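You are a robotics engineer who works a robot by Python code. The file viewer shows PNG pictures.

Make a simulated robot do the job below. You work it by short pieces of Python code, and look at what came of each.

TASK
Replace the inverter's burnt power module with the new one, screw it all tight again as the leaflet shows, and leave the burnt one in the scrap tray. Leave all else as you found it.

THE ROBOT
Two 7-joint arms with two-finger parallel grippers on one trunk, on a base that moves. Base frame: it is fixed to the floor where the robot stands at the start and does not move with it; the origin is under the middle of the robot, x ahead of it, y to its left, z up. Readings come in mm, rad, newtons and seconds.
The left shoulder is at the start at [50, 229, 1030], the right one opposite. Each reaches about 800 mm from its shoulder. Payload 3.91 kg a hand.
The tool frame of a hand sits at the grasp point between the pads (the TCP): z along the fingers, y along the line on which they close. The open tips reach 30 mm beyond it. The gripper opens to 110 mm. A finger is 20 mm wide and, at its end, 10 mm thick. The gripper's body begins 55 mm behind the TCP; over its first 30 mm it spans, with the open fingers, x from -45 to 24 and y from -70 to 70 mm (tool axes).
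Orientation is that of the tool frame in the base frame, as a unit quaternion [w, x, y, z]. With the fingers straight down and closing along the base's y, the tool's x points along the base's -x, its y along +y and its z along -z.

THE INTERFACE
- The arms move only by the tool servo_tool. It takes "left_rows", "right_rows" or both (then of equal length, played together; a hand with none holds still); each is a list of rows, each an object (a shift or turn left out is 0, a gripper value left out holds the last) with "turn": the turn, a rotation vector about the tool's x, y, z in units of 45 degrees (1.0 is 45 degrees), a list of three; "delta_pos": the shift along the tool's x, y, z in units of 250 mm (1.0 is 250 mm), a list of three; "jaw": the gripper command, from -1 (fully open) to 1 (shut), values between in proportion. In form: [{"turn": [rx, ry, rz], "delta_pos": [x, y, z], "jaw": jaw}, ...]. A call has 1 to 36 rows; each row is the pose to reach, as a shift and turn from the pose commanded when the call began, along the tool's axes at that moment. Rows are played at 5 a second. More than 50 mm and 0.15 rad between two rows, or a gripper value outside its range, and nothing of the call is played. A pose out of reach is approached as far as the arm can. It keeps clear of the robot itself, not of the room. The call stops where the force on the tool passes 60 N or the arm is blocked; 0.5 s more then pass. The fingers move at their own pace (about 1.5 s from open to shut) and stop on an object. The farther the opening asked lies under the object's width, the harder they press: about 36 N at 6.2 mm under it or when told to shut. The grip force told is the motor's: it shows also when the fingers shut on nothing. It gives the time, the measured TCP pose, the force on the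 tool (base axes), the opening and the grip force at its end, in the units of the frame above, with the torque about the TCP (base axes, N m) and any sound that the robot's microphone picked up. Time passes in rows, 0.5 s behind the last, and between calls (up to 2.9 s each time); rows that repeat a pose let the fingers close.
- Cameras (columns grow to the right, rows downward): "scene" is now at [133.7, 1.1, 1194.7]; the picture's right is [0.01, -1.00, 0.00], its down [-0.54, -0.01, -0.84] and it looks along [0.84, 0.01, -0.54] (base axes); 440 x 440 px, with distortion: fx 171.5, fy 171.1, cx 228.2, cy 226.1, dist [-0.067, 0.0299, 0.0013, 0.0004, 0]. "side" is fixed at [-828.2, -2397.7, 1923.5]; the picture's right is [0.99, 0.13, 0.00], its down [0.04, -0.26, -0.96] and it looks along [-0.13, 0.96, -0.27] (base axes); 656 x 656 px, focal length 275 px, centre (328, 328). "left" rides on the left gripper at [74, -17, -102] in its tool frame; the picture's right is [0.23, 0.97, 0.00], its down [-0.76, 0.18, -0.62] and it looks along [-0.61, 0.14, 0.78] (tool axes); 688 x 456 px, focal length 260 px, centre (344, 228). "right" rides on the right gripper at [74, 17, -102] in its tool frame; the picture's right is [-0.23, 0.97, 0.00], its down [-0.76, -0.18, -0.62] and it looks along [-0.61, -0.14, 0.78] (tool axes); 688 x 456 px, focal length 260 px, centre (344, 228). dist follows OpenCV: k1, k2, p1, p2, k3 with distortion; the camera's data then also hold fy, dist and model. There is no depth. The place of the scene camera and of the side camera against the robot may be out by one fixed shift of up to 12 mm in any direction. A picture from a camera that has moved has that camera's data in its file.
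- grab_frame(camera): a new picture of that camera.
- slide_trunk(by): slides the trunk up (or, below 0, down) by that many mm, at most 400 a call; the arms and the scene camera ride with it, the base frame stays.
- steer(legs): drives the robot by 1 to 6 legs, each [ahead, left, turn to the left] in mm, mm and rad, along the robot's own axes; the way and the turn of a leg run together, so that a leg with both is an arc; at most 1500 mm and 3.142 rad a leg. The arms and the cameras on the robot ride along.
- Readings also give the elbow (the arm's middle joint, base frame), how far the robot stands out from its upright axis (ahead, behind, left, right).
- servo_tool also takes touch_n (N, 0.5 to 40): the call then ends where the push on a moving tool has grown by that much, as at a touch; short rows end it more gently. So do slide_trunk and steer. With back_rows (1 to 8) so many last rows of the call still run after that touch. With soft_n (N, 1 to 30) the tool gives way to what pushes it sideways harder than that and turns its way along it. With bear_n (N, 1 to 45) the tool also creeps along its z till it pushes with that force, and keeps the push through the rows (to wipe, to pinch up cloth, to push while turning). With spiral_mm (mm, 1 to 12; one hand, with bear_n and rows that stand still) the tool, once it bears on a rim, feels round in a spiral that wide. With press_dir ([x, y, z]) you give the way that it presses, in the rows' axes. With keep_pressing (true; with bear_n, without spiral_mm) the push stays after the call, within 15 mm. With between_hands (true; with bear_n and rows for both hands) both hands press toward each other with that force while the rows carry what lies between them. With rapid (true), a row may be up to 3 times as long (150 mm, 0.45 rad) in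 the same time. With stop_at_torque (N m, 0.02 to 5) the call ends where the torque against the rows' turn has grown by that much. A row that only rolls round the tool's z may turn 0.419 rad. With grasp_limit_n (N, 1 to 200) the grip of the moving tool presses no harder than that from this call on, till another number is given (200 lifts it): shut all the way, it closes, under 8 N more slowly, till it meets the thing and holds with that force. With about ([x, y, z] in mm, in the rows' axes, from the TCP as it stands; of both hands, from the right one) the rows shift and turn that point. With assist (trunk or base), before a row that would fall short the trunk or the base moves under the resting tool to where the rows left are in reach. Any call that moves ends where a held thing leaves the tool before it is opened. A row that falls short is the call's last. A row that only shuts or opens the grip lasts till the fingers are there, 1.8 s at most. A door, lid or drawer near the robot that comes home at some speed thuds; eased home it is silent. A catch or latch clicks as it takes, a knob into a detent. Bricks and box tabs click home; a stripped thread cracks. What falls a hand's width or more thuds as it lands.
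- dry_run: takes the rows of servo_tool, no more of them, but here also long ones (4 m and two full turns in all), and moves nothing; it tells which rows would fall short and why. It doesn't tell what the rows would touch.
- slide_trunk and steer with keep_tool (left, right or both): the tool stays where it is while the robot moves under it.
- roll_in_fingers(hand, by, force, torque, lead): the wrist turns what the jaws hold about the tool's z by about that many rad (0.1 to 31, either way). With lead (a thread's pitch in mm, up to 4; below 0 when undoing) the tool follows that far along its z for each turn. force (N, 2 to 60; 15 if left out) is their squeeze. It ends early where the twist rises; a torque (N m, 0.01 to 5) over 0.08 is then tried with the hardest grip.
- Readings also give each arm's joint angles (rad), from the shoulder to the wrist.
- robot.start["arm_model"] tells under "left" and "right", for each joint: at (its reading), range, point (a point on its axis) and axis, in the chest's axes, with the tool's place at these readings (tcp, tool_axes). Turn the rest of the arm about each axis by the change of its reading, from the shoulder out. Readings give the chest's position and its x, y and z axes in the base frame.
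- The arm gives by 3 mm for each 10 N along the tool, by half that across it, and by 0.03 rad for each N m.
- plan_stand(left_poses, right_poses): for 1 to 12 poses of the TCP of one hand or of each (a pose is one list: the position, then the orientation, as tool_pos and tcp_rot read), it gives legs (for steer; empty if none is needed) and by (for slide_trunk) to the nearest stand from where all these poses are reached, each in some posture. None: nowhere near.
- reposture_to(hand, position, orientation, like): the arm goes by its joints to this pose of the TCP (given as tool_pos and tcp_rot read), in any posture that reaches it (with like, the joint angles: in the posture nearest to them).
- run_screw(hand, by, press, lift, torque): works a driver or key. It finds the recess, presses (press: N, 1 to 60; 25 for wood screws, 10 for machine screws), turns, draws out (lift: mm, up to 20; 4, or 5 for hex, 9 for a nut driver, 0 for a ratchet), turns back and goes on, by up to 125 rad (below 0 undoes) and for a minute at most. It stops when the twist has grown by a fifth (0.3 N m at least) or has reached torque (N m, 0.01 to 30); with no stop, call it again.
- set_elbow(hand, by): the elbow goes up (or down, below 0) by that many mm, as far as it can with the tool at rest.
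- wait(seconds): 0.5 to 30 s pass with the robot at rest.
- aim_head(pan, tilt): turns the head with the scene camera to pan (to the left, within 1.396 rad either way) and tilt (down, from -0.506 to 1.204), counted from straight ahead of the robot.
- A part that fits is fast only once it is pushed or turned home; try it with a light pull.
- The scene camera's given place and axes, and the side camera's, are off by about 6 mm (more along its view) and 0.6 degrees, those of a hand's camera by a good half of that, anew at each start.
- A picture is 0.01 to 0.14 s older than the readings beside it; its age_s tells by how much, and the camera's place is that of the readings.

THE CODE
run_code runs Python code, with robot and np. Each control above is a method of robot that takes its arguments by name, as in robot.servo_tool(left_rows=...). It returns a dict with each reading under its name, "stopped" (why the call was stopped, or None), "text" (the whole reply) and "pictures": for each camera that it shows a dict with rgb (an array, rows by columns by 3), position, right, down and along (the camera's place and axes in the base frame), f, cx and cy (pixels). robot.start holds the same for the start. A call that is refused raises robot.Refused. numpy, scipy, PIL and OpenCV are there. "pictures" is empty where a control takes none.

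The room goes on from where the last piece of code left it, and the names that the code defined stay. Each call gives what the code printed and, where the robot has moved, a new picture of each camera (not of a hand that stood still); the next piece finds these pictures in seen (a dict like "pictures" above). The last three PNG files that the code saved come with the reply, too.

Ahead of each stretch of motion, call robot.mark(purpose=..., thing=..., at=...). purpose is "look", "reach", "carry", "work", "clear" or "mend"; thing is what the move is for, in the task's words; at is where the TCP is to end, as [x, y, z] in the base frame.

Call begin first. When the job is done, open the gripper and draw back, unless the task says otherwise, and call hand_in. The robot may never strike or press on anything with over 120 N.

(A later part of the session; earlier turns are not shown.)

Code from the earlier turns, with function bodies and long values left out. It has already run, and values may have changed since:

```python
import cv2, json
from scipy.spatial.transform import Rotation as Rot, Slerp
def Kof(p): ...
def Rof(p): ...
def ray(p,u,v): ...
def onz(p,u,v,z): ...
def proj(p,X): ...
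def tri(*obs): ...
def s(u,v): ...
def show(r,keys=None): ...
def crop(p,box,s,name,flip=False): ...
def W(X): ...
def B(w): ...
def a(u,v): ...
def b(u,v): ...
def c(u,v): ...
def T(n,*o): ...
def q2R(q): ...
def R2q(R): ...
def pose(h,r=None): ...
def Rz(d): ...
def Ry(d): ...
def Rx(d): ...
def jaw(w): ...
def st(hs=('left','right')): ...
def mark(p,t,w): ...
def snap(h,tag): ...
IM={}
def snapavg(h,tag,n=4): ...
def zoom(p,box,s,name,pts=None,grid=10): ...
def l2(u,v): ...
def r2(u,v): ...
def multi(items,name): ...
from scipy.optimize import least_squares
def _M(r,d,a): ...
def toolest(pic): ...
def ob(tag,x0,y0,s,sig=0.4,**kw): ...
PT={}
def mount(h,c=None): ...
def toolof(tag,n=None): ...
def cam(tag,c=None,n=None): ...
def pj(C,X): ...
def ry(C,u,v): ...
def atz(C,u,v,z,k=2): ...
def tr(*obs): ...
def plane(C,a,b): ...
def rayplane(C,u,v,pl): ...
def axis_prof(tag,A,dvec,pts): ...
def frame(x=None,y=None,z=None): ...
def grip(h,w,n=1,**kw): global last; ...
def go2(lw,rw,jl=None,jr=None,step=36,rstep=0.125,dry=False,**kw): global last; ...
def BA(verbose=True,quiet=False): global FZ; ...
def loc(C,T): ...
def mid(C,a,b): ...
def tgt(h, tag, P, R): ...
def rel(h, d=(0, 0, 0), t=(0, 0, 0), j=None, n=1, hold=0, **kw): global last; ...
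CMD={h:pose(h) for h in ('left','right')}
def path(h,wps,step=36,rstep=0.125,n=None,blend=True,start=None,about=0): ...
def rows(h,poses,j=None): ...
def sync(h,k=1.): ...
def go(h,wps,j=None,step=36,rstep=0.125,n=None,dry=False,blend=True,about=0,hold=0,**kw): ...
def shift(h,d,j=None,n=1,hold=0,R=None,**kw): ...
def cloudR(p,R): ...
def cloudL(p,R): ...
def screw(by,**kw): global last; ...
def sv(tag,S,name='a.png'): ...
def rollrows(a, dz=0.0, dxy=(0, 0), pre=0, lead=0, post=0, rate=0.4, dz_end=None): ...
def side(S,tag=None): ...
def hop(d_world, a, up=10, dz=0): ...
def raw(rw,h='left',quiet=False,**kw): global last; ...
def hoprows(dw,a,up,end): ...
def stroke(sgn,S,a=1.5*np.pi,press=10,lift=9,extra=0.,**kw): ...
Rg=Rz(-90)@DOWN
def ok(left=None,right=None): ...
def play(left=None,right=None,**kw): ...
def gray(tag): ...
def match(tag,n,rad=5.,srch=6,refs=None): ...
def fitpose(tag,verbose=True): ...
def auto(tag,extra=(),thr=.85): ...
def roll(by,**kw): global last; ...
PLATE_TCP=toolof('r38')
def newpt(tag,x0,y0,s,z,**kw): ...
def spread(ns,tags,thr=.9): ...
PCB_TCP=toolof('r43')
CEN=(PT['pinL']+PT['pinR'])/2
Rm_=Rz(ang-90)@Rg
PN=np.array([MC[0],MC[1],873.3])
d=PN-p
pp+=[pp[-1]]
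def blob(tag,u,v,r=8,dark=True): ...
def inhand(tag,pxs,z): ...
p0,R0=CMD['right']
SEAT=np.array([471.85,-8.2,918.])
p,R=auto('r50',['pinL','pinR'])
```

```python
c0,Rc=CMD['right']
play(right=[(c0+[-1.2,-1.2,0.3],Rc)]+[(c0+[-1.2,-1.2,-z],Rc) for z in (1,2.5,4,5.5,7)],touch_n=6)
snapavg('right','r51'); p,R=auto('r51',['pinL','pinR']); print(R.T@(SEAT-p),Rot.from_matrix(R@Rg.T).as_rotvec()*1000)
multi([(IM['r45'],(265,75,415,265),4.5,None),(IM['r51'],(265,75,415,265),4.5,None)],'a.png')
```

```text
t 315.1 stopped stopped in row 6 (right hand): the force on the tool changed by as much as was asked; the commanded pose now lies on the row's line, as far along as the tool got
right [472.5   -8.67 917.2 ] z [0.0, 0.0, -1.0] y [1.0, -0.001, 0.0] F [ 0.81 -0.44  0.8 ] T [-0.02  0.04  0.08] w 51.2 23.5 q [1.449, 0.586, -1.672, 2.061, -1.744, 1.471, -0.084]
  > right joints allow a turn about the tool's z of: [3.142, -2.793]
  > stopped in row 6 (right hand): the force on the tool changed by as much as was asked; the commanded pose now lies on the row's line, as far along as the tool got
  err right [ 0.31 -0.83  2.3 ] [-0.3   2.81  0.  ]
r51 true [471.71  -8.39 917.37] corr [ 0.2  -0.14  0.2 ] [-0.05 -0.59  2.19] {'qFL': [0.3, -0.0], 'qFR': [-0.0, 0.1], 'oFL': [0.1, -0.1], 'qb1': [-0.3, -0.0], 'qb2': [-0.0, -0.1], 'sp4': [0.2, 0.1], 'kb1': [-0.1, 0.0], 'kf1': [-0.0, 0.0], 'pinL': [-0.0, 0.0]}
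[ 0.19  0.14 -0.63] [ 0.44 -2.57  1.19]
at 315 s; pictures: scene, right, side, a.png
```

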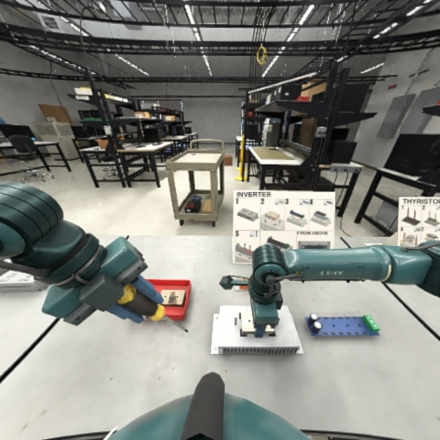

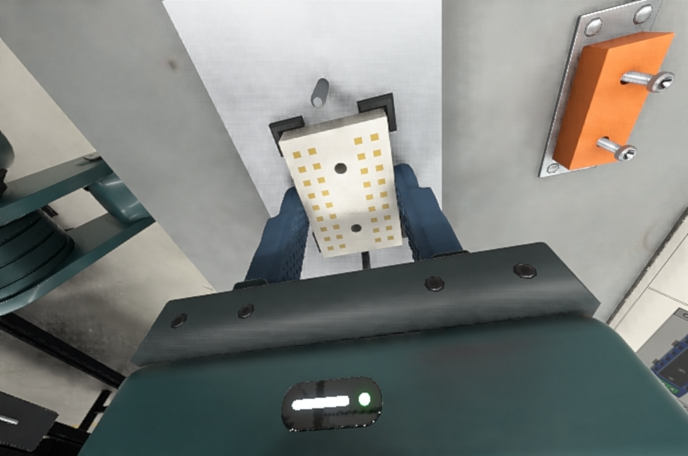

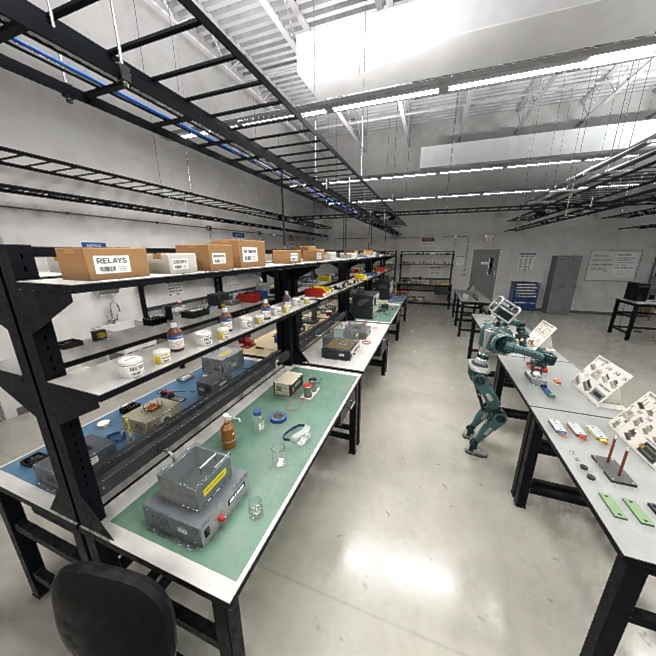

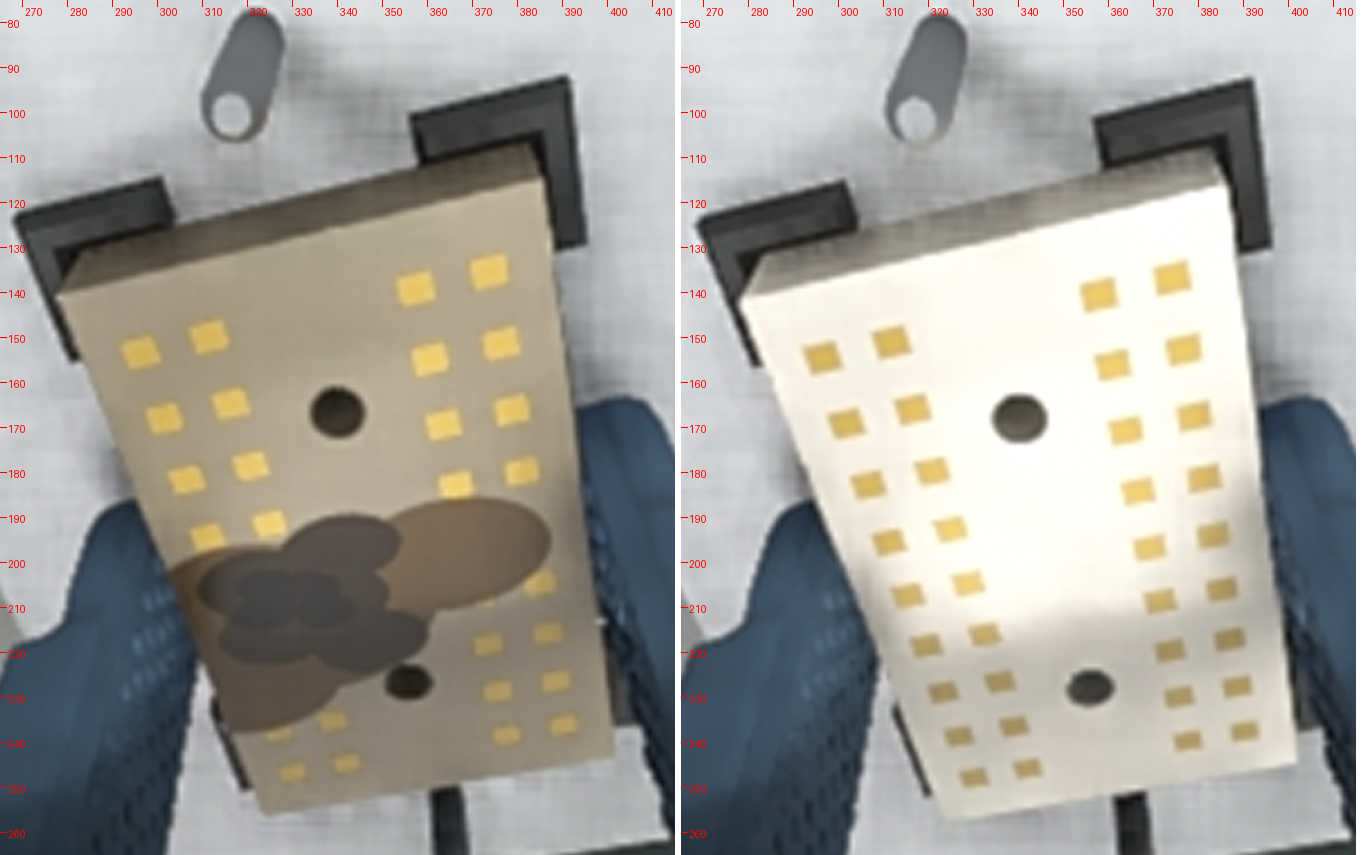

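```python
mark('clear','new power module',pose('right')[0]+[0,0,40])
grip('right',68)
p0,R0=CMD['right']; PQ=PCB_TCP[0].copy()
mark('reach','circuit board',PQ)
go('right',[(p0+[0,0,44],Rg),(np.array([479,-165,958.]),Rg),(PQ+[0,0,50],Rg),(PQ+[0,0,18],Rg)],step=34)
snapavg('right','r52')
def pcbpts(tag,z,guess=None):
    C=mount('right'); g=guess if guess is not None else [[0,0,z],[-36,0,z]]
    return np.array([atz(C,*blob(tag,*pj(C,x),r=9),z) for x in g])
print('seat ref',pcbpts('r42',22.6),'put',pcbpts('r43',22.6))
zz=toolof('r52')[0][2]-(PQ[2]-22.6); print(zz); q=pcbpts('r52',zz); print(q)
snapavg('left','l52')
zoom(IM['r52'],(250,80,430,280),4,'a.png',grid=20,pts=pj(mount('right'),q))
zoom(IM['l52'],(370,105,470,205),8,'b.png',pts=pj(cam('l27'),[[CEN[0]+a_*26,CEN[1]+b_*40,900.5] for a_ in(-1,1) for b_ in(-1,1)]))
```

```text
t 315.9 stopped None
right [472.5   -8.67 917.2 ] z [0.0, 0.0, -1.0] y [1.0, -0.001, 0.0] F [-0.96 -0.31 -0.4 ] T [ 0.01 -0.02 -0.02] w 68.2 0.0 q [1.447, 0.586, -1.672, 2.061, -1.744, 1.471, -0.084]
  > right joints allow a turn about the tool's z of: [3.142, -2.793]
t 318.6 stopped None
right [ 482.06 -203.73  896.  ] z [0.0, 0.0, -1.0] y [1.0, -0.001, 0.0] F [-0.4 -0.5  0.5] T [-0.   -0.03  0.01] w 68.2 0.0 q [1.412, 1.18, -1.702, 2.101, -1.768, 1.363, -0.627]
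  > right joints allow a turn about the tool's z of: [3.665, -2.269]
  err right [ 1.48 -3.26  2.65] [ 0.    0.   -0.57]
seat ref [[  0.73   0.49  22.6 ]
 [-36.56  -0.09  22.6 ]] put [[  0.89   0.3   22.6 ]
 [-36.61  -0.14  22.6 ]]
42.45799494852645
[[  1.48   0.1   42.46]
 [-35.43  -0.14  42.46]]
at 319 s; pictures: scene, right, side, a.png, b.png
```

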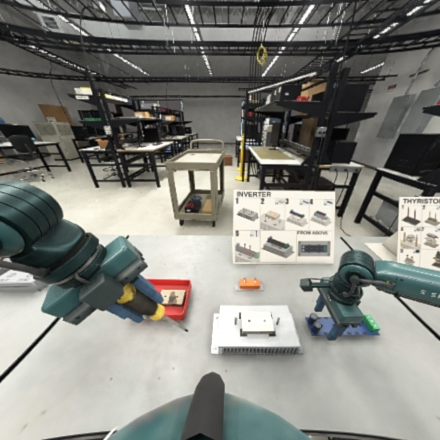

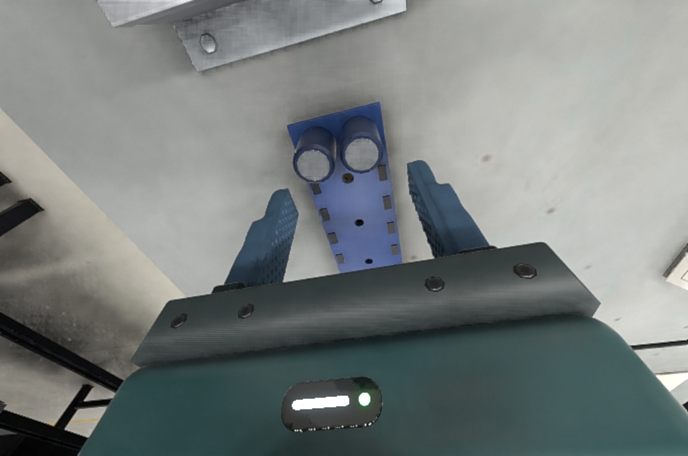

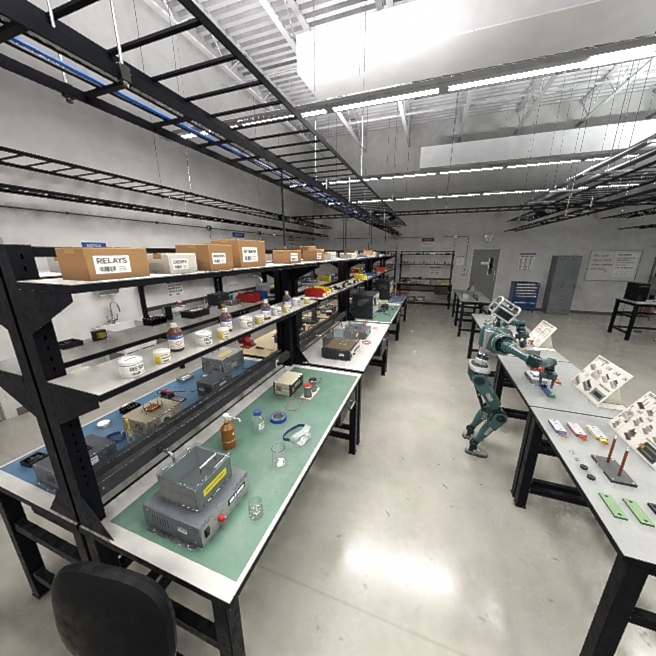

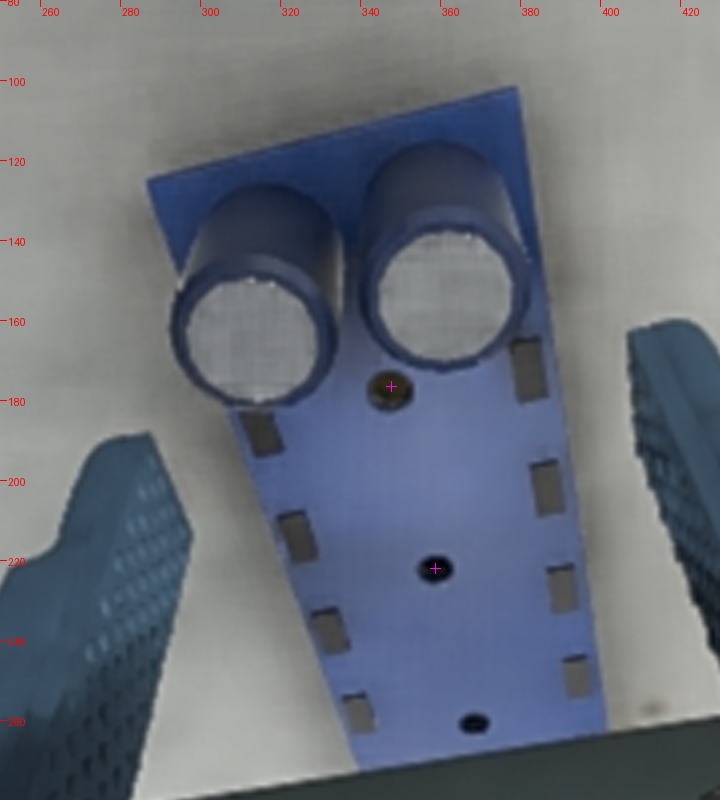

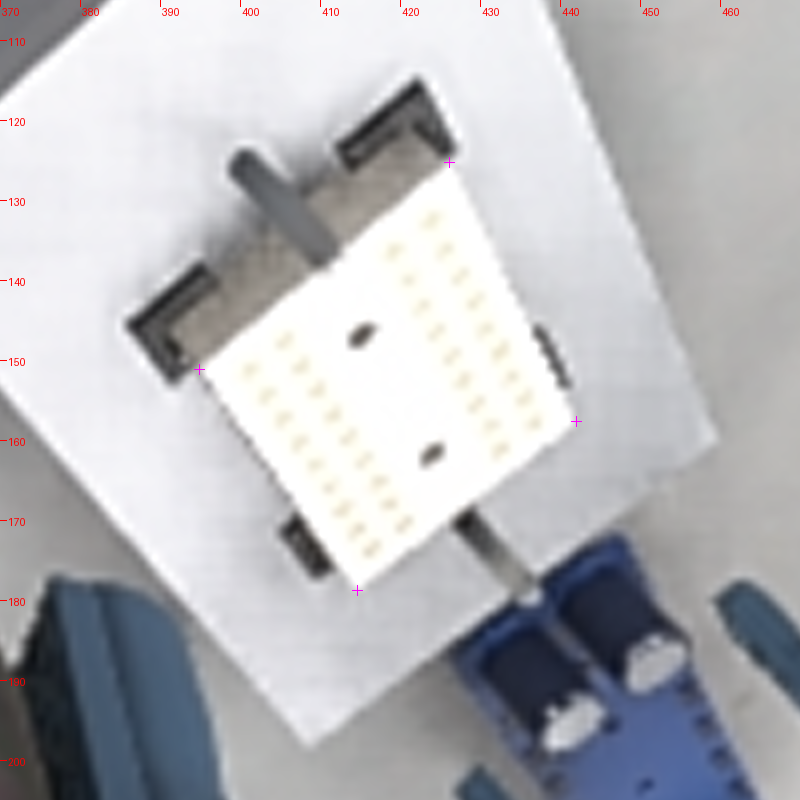

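```python
pp=path('right',[(CMD['right'][0]+[0,1.2,-19.9],Rg)],n=3); pp+=[pp[-1]]
play(right=pp,jr=[68,68,62,0],grasp_limit_n=25)
snapavg('right','r53')
print('ref',pcbpts('r42',22.6),'now',pcbpts('r53',22.6))
multi([(IM['r42'],(265,100,415,280),4.5,None),(IM['r53'],(265,100,415,280),4.5,None)],'a.png')
```

```text
t 320.4 stopped None
right [ 480.62 -199.43  875.  ] z [0.0, 0.0, -1.0] y [1.0, -0.001, 0.0] F [-0.72  0.97 -0.1 ] T [-0.05 -0.02  0.03] w 51.5 23.9 q [1.368, 1.159, -1.721, 2.082, -1.812, 1.321, -0.613]
  > right joints allow a turn about the tool's z of: [3.665, -2.269]
  err right [ 0.05 -0.16  1.55] [ 0.    0.   -0.57]
ref [[  0.73   0.49  22.6 ]
 [-36.56  -0.09  22.6 ]] now [[ -1.62  -0.09  22.6 ]
 [-38.94   0.13  22.6 ]]
at 320 s; pictures: scene, right, side, a.png
```

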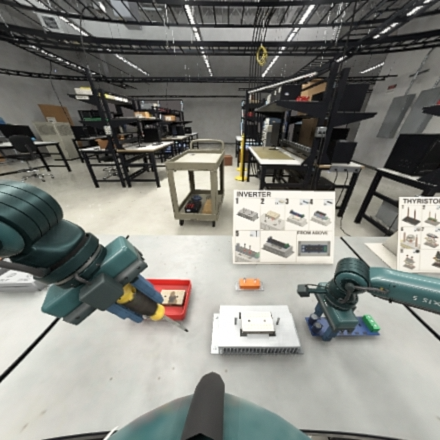

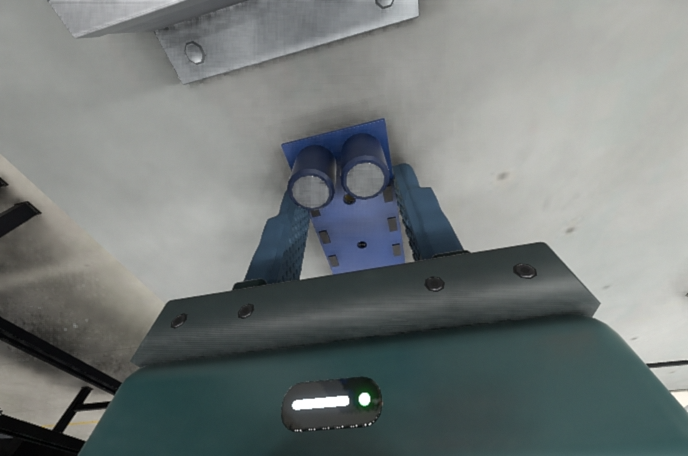

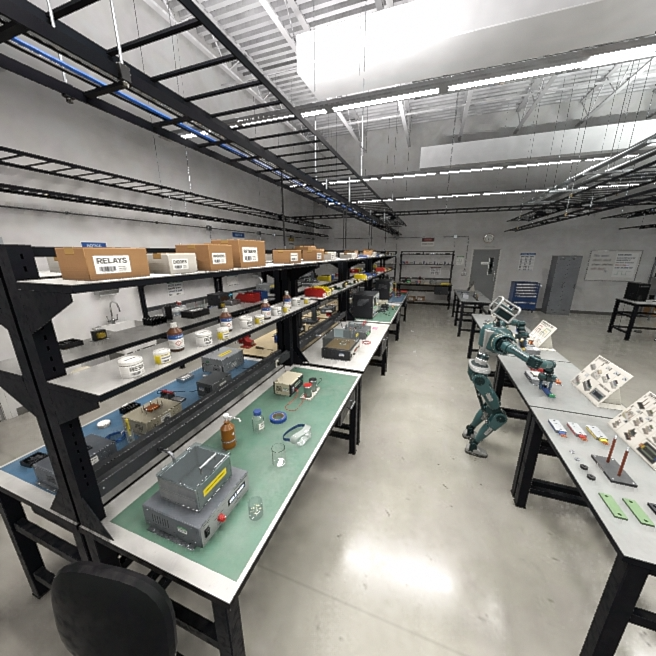

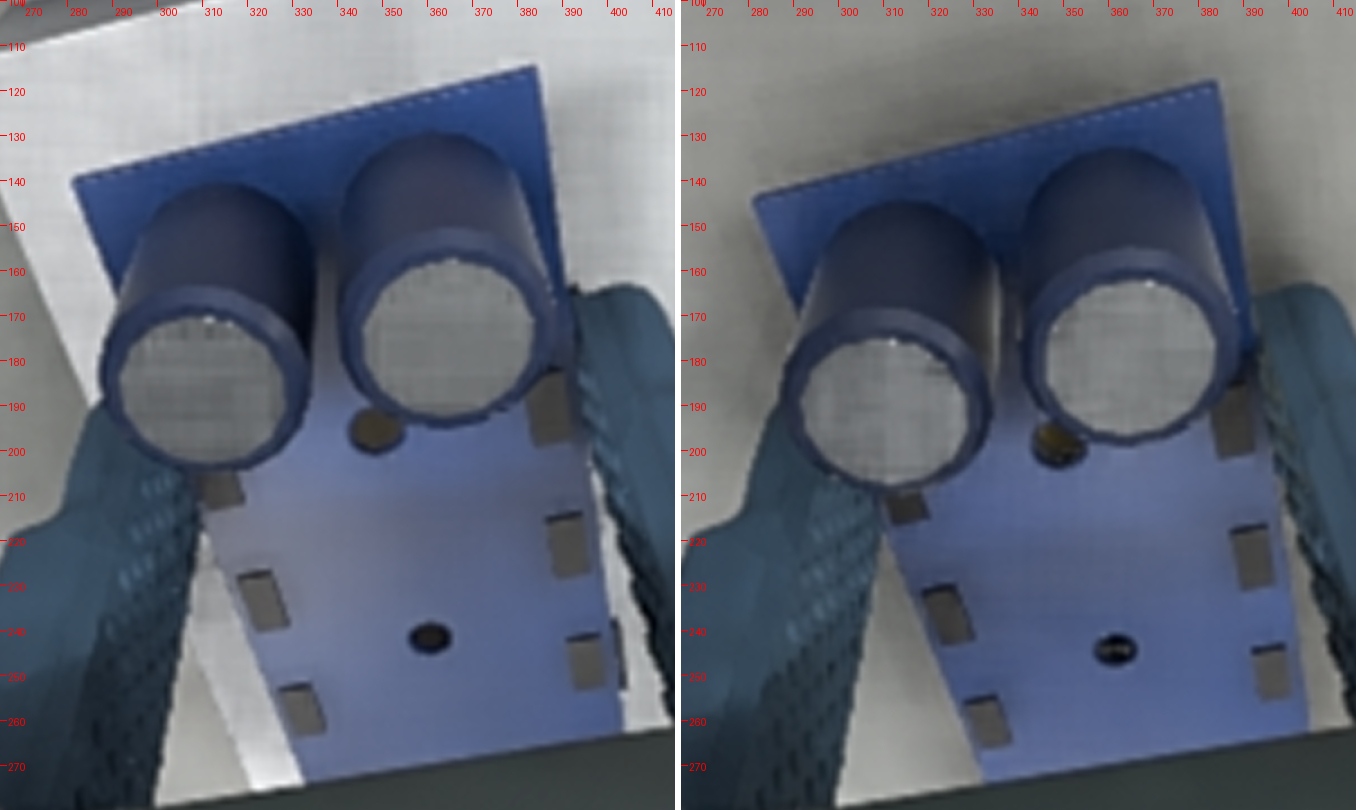

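```python
C=mount('right')
A_=np.array([atz(C,*x,22.6) for x in [(281.2,139.8),(384.3,114.7),(348.6,195.8),(360.6,241.8)]]); B_=np.array([atz(C,*x,22.6) for x in [(281.2,144.2),(384.1,118.0),(349.0,198.7),(361.4,244.4)]])
print(A_,B_,B_-A_,sep='\n')
HP=np.array([-2.2,-0.0,22.6])   # left pin hole in the hand
pinL=PT['pinL']; PS=np.array([pinL[0],pinL[1]+2.2,924.6])
p0,R0=CMD['right']
mark('carry','circuit board',PS)
go('right',[(p0+[0,0,40],Rg),(np.array([p0[0],p0[1]+6,962]),Rg),(PS+[0,-14,40],Rg),(PS+[0,0,23],Rg)],step=30)
snapavg('right','r54'); p,R=auto('r54'); print(PS-p,Rot.from_matrix(R@Rg.T).as_rotvec()*1000)
snapavg('left','l54')
zoom(IM['r54'],(265,100,415,280),4.5,'a.png',pts=pj(cam('r54'),[pinL]))
zoom(IM['l54'],(375,105,475,205),8,'b.png',pts=pj(cam('l27'),[PT['pinL'],PT['pinR']]))
```

```text
[[ 38.87 -25.73  22.6 ]
 [ 39.    25.68  22.6 ]
 [ -0.34  -0.14  22.6 ]
 [-36.52  -0.07  22.6 ]]
[[ 36.78 -26.56  22.6 ]
 [ 37.55  25.4   22.6 ]
 [ -2.3   -0.34  22.6 ]
 [-38.9    0.02  22.6 ]]
[[-2.09 -0.83  0.  ]
 [-1.45 -0.29  0.  ]
 [-1.96 -0.2   0.  ]
 [-2.38  0.08  0.  ]]
t 323.6 stopped None
right [468.83  49.76 948.4 ] z [0.0, 0.0, -1.0] y [1.0, -0.001, 0.0] F [ 0.57  0.22 -1.1 ] T [ 0.06  0.   -0.02] w 51.5 24.3 q [1.515, 0.394, -1.625, 1.976, -1.648, 1.522, 0.012]
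  > right joints allow a turn about the tool's z of: [2.967, -2.967]
  err right [-2.89  0.04  0.8 ] [ 0.    0.   -0.57]
r54 true [470.1   50.21 948.54] corr [ 0.55  0.25 -0.13] [ 0.06 -0.01  0.61] {'tFL': [0.1, -0.1], 'tBL': [-0.1, 0.1], 'bFL': [-0.3, 0.1], 'boltFL': [0.2, 0.1], 'boltBL': [0.1, -0.0], 'bBL': [0.0, 0.0], 'qFL': [-0.0, 0.2], 'qBL': [-0.4, 0.0], 'qFR': [0.1, -0.0], 'oFL': [0.2, -0.1], 'qb1': [0.5, -0.3], 'qb2': [-0.1, -0.0], 'sp4': [-0.0, -0.1]}
[  1.62  -0.49 -23.94] [ 0.62 -0.41 -0.25]
at 324 s; pictures: scene, right, side, a.png, b.png
```

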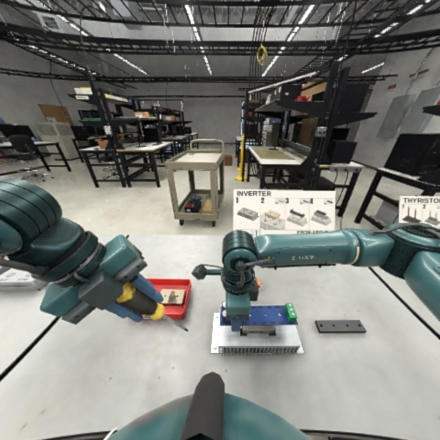

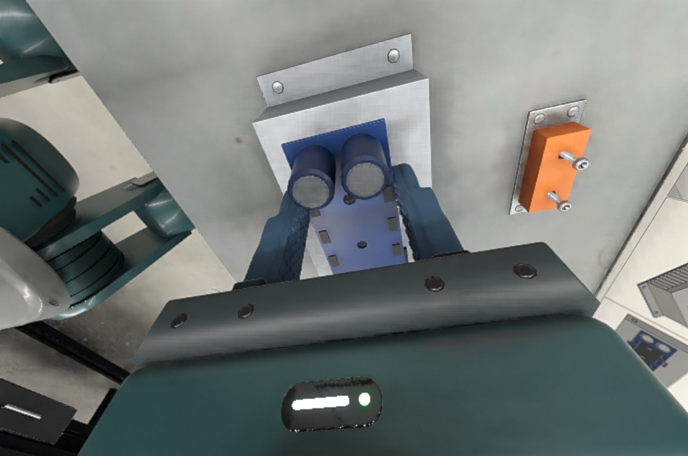

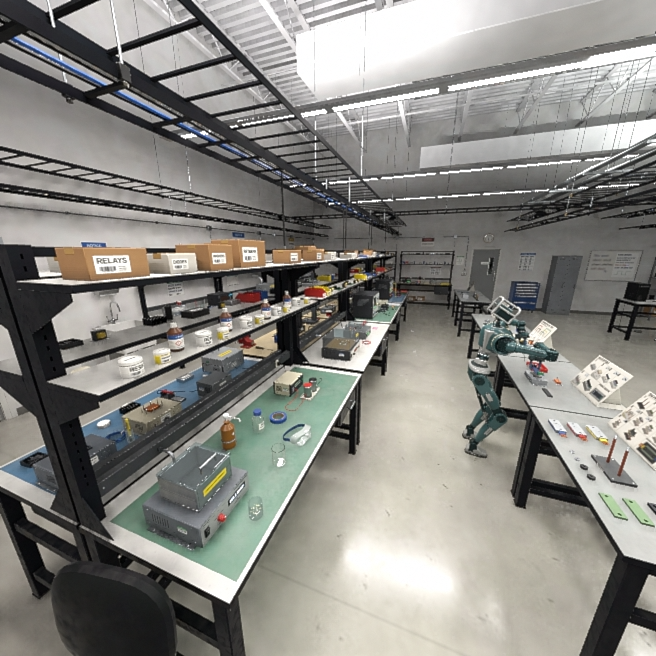

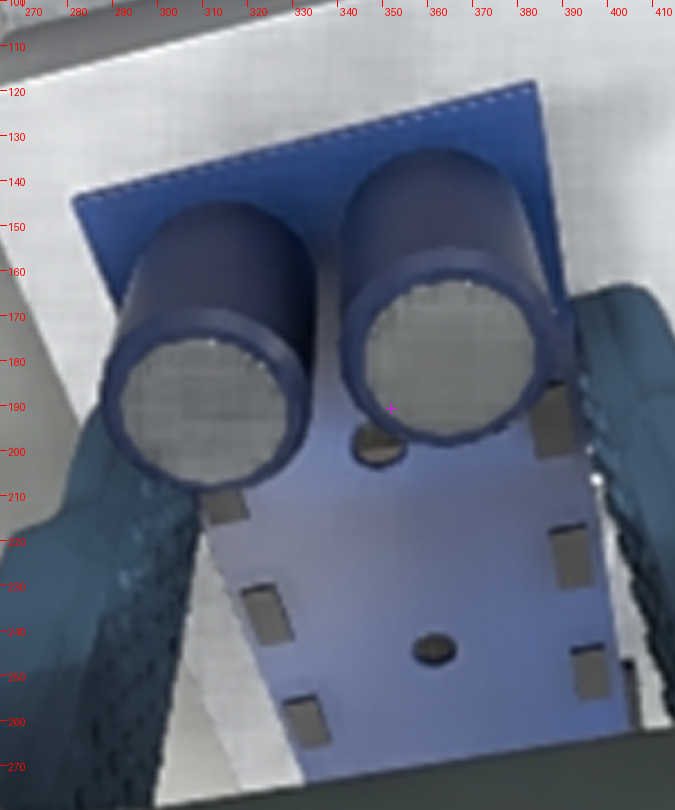

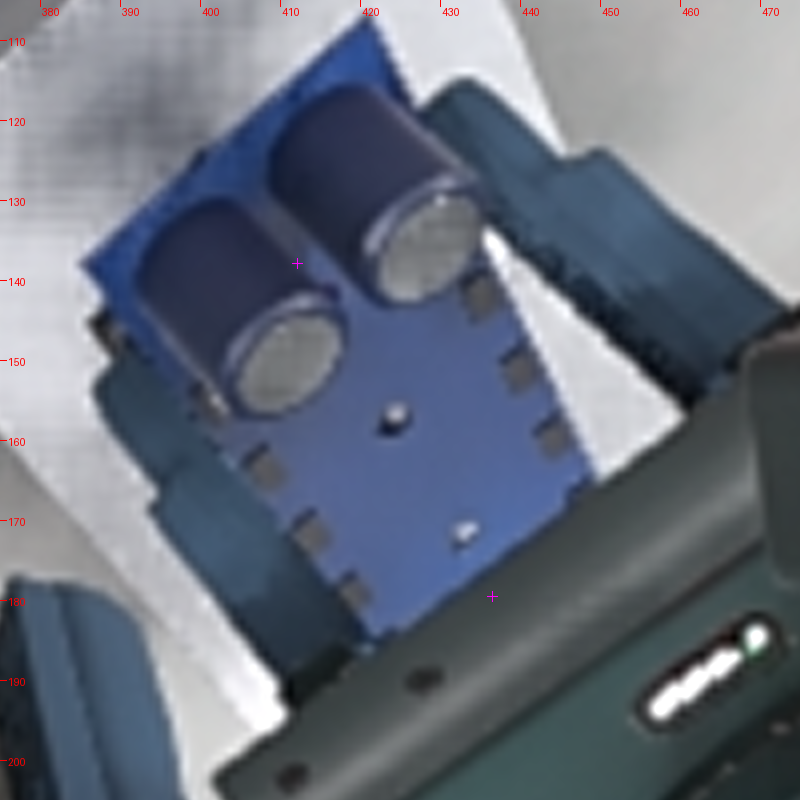

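```python
def track(t0,t1,px,r=9,srch=8,U=5,ch=None):
    def g(t):
        im=IM[t]['rgb'].astype(np.float32); return (im[...,2]-im[...,0])/(im.sum(2)+30) if ch=='blue' else im.mean(2)
    a_=np.arange(-r*U,r*U+1)/U; uu,vv=np.meshgrid(px[0]+a_,px[1]+a_); tp=cv2.remap(g(t0),uu.astype(np.float32),vv.astype(np.float32),cv2.INTER_CUBIC)
    a_=np.arange(-(r+srch)*U,(r+srch)*U+1)/U; uu,vv=np.meshgrid(px[0]+a_,px[1]+a_); im=cv2.remap(g(t1),uu.astype(np.float32),vv.astype(np.float32),cv2.INTER_CUBIC)
    sc=cv2.matchTemplate(im,tp,cv2.TM_CCOEFF_NORMED); i,j=np.unravel_index(sc.argmax(),sc.shape)
    return np.array([px[0]+j/U-srch,px[1]+i/U-srch]),float(sc[i,j])
def relpose(t0,t1,feats,ch=None):
    C=mount('right'); X=np.array([atz(C,u,v,z) for u,v,z,r in feats]); m=[track(t0,t1,f[:2],f[3],ch=ch) for f in feats]; o=np.array([a_ for a_,b_ in m])
    c0=np.array([0,0,feats[0][2]])
    mv=lambda x,Y:(Y-c0)@Rot.from_rotvec(x[3:]).as_matrix().T+c0+x[:3]
    s=least_squares(lambda x:np.r_[(pj(C,mv(x,X))-o).ravel()/.2,x[3:]/.02],np.zeros(6),loss='soft_l1',x_scale=[1,1,1,.01,.01,.01])
    print('shift',s.x[:3],'turn mrad',s.x[3:]*1000,'sd',np.sqrt(np.diag(np.linalg.inv(s.jac.T@s.jac)))*[1,1,1,1e3,1e3,1e3]); print((pj(C,mv(s.x,X))-o).round(1).tolist(),[round(b_,2) for a_,b_ in m])
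    return lambda Y:mv(s.x,np.array(Y,float))
FE=[(281.2,139.8,22.6,7),(384.3,114.7,22.6,7),(360.6,241.8,22.6,7),(323.3,233.3,21.6,8),(332,257.5,21.6,7),(391,221,21.6,8),(395.2,246.8,21.6,7),(310.1,186.2,-5,20),(364.3,173.6,-5,21)]
mvP=relpose('r42','r54',FE,'blue')
holes=mvP([[-0.4,-0.05,24.2],[-112.3,-0.05,24.2]]); print(holes)
for h_,n in zip(holes,('pinL','pinR')): print(n,PT[n]-(p+R@h_))
```

```text
shift [-1.34 -0.02 -1.33] turn mrad [ 2.27  1.17 -8.62] sd [0.1  0.05 0.16 2.37 1.69 1.13]
[[-0.0, 0.0], [-0.1, 0.0], [0.1, -0.3], [0.0, -0.1], [-0.2, 0.0], [0.0, 0.3], [0.0, 0.0], [-0.1, -0.0], [0.1, -0.0]] [1.0, 1.0, 0.84, 0.99, 0.99, 0.99, 0.97, 0.99, 0.99]
[[  -1.74   -0.07   22.87]
 [-113.63    0.9    23.  ]]
pinL [ 1.68 -0.96 -8.57]
pinR [ 0.67 -0.81 -8.43]
at 324 s; pictures: none, as the robot has not moved
```

```python
Rq=Rot.from_rotvec([0,0,-.008]).as_matrix()
shift('right',[1.5,-0.8,-6],n=2,R=Rq)
snapavg('right','r55'); p,R=auto('r55'); print(Rot.from_matrix(R@Rg.T).as_rotvec()*1000)
E=np.array([PT[n]-(p+R@h_) for h_,n in zip(holes,('pinL','pinR'))]); print(E)
if np.linalg.norm(E[:,:2],axis=1).max()<1.1:
    e=E.mean(0)
    shift('right',[e[0]*.7,e[1]*.7,-24],n=10,touch_n=5)
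    snapavg('right','r56'); p,R=auto('r56',['pinL']); E=np.array([PT[n]-(p+R@h_) for h_,n in zip(holes,('pinL','pinR'))]); print(E)
    snapavg('left','l56')
    multi([(IM['r41'],(265,100,415,280),4.5,None),(IM['r56'],(265,100,415,280),4.5,None)],'a.png')
```

```text
t 324.4 stopped None
right [471.03  49.01 942.  ] z [0.003, 0.003, -1.0] y [1.0, -0.009, 0.002] F [-0.34  0.64 -0.4 ] T [0.07 0.04 0.  ] w 51.5 24.1 q [1.503, 0.398, -1.634, 1.97, -1.665, 1.51, 0.012]
  > right joints allow a turn about the tool's z of: [2.967, -2.967]
  err right [-2.18  0.08  0.4 ] [ 3.1  -2.52 -1.  ]
r55 true [471.39  49.04 941.8 ] corr [ 0.45 -0.06 -0.5 ] [ 0.28 -0.01  1.32] {'tFL': [0.1, -0.0], 'tBL': [0.0, 0.1], 'bFL': [-0.0, 0.1], 'boltFL': [0.0, 0.1], 'boltBL': [0.0, 0.0], 'bBL': [0.1, 0.0], 'qFL': [-0.1, 0.0], 'qBL': [1.0, -0.4], 'qFR': [-0.1, 0.1], 'oFL': [-0.1, -0.1], 'qb1': [-0.3, 0.1], 'qb2': [-0.0, -0.1], 'sp4': [-0.0, -0.1]}
[ 3.84 -2.19 -8.18]
[[ 0.36  0.13 -1.82]
 [ 0.24  0.29 -1.32]]
t 326.9 stopped stopped in row 10 (right hand): the force on the tool changed by as much as was asked; the commanded pose now lies on the row's line, as far along as the tool got
right [471.25  50.39 923.7 ] z [0.001, 0.002, -1.0] y [1.0, -0.012, 0.001] F [-0.08  0.39  1.  ] T [-0.01 -0.   -0.05] w 51.5 24.6 q [1.471, 0.394, -1.662, 1.958, -1.707, 1.485, 0.01]
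  > right joints allow a turn about the tool's z of: [2.967, -2.967]
  > stopped in row 10 (right hand): the force on the tool changed by as much as was asked; the commanded pose now lies on the row's line, as far along as the tool got
  err right [-2.18  1.31  6.1 ] [ 1.55 -1.26 -3.81]
r56 true [472.14  49.23 923.19] corr [ 0.5  -0.51 -0.  ] [0.6  0.27 2.41] {'tFL': [0.1, 0.1], 'tBL': [-0.1, 0.2], 'bFL': [-0.4, 0.1], 'boltFL': [-0.1, 0.2], 'boltBL': [0.1, 0.2], 'bBL': [0.1, -0.0], 'qFL': [0.1, 0.0], 'qBL': [0.0, -0.1], 'qFR': [-0.0, -0.1], 'oFL': [-0.0, 0.0], 'qb1': [0.0, -0.2], 'qb2': [0.0, -0.1], 'sp4': [0.1, -0.2], 'pinL': [0.1, -0.1]}
[[-0.38 -0.01 16.79]
 [-0.37  0.15 17.05]]
at 327 s; pictures: scene, right, side, a.png
```

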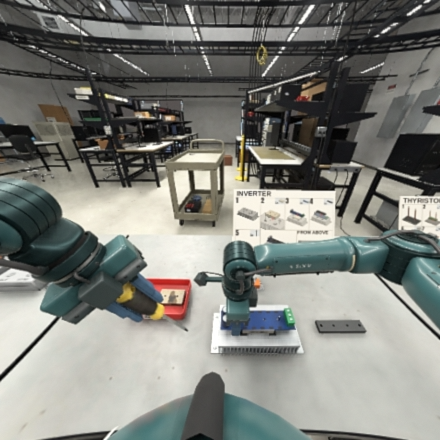

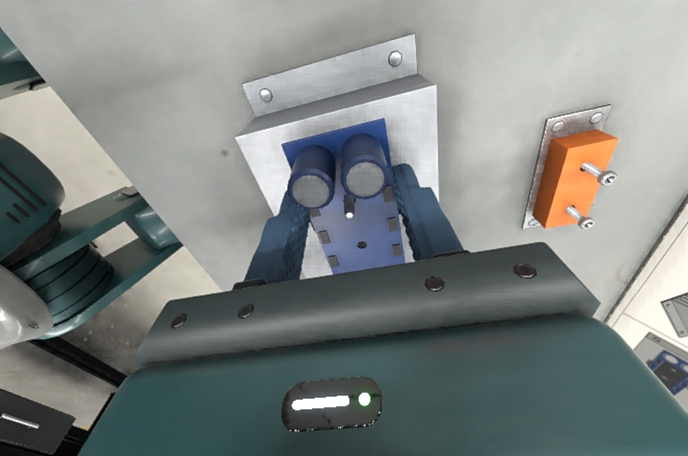

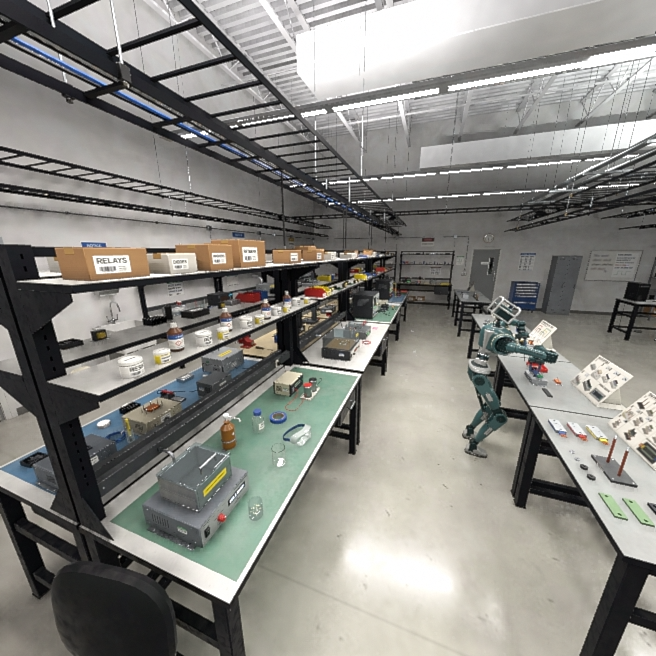

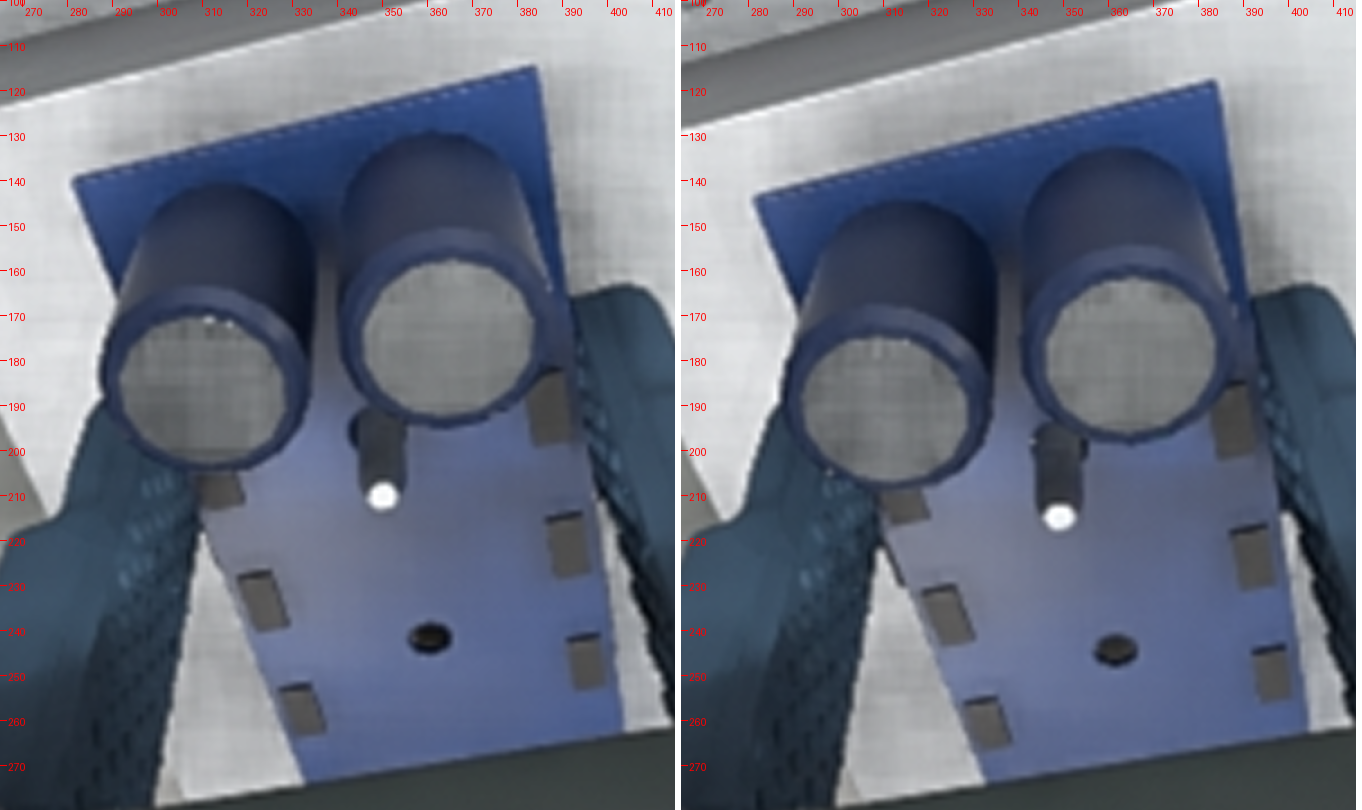

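```python
mark('clear','circuit board',pose('right')[0]+[0,0,45])
grip('right',68)
sync('right',.5); p0,R0=CMD['right']; PQ=PLATE_TCP[0].copy()
mark('reach','pressure plate',PQ)
pp=path('right',[(p0+[0,0,52],Rg),(np.array([479,-215,970.]),Rg),(PQ+[0,0,50],Rg),(PQ+[0,0,18],Rg)],step=35)
play(right=pp,jr=[68,68,68,68,46])
snapavg('right','r57')
def plpts(tag,z):
    C=mount('right'); return np.array([atz(C,*blob(tag,*pj(C,[x,0,z]),r=r),z) for x,r in ((55.5,13),(19.5,9),(-20.5,8))])
print('ref',plpts('r38',20.7)); zz=toolof('r57')[0][2]-(PQ[2]-20.7); q=plpts('r57',zz); print(q)
snapavg('left','l57')
zoom(IM['r57'],(260,30,430,280),4,'a.png',grid=20,pts=pj(mount('right'),q))
multi([(IM['l38'],(370,90,465,205),7,None),(IM['l57'],(370,90,465,205),7,None)],'b.png')
```

```text
t 327.5 stopped None
right [472.22  48.24 923.6 ] z [0.001, 0.002, -1.0] y [1.0, -0.012, 0.001] F [ 0.13  0.34 -0.3 ] T [-0.01 -0.    0.02] w 67.7 0.1 q [1.471, 0.4, -1.662, 1.96, -1.707, 1.484, 0.009]
  > right joints allow a turn about the tool's z of: [2.967, -2.967]
t 330.8 stopped None
right [ 483.94 -255.7   888.  ] z [0.0, 0.0, -1.0] y [1.0, 0.008, 0.0] F [-0.41  0.01  0.4 ] T [ 0.01  0.02 -0.01] w 45.3 0.1 q [1.372, 1.302, -1.663, 2.039, -1.747, 1.342, -0.82]
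  > right joints allow a turn about the tool's z of: [3.84, -2.094]
  err right [ 2.77 -0.51 -1.25] [0.   0.   7.88]
ref [[ 56.     0.05  20.7 ]
 [ 19.41  -0.16  20.7 ]
 [-20.98  -0.28  20.7 ]]
[[ 56.8   -1.61  37.54]
 [ 20.25  -2.1   37.54]
 [-19.91  -2.39  37.54]]
at 331 s; pictures: scene, right, side, a.png, b.png
```

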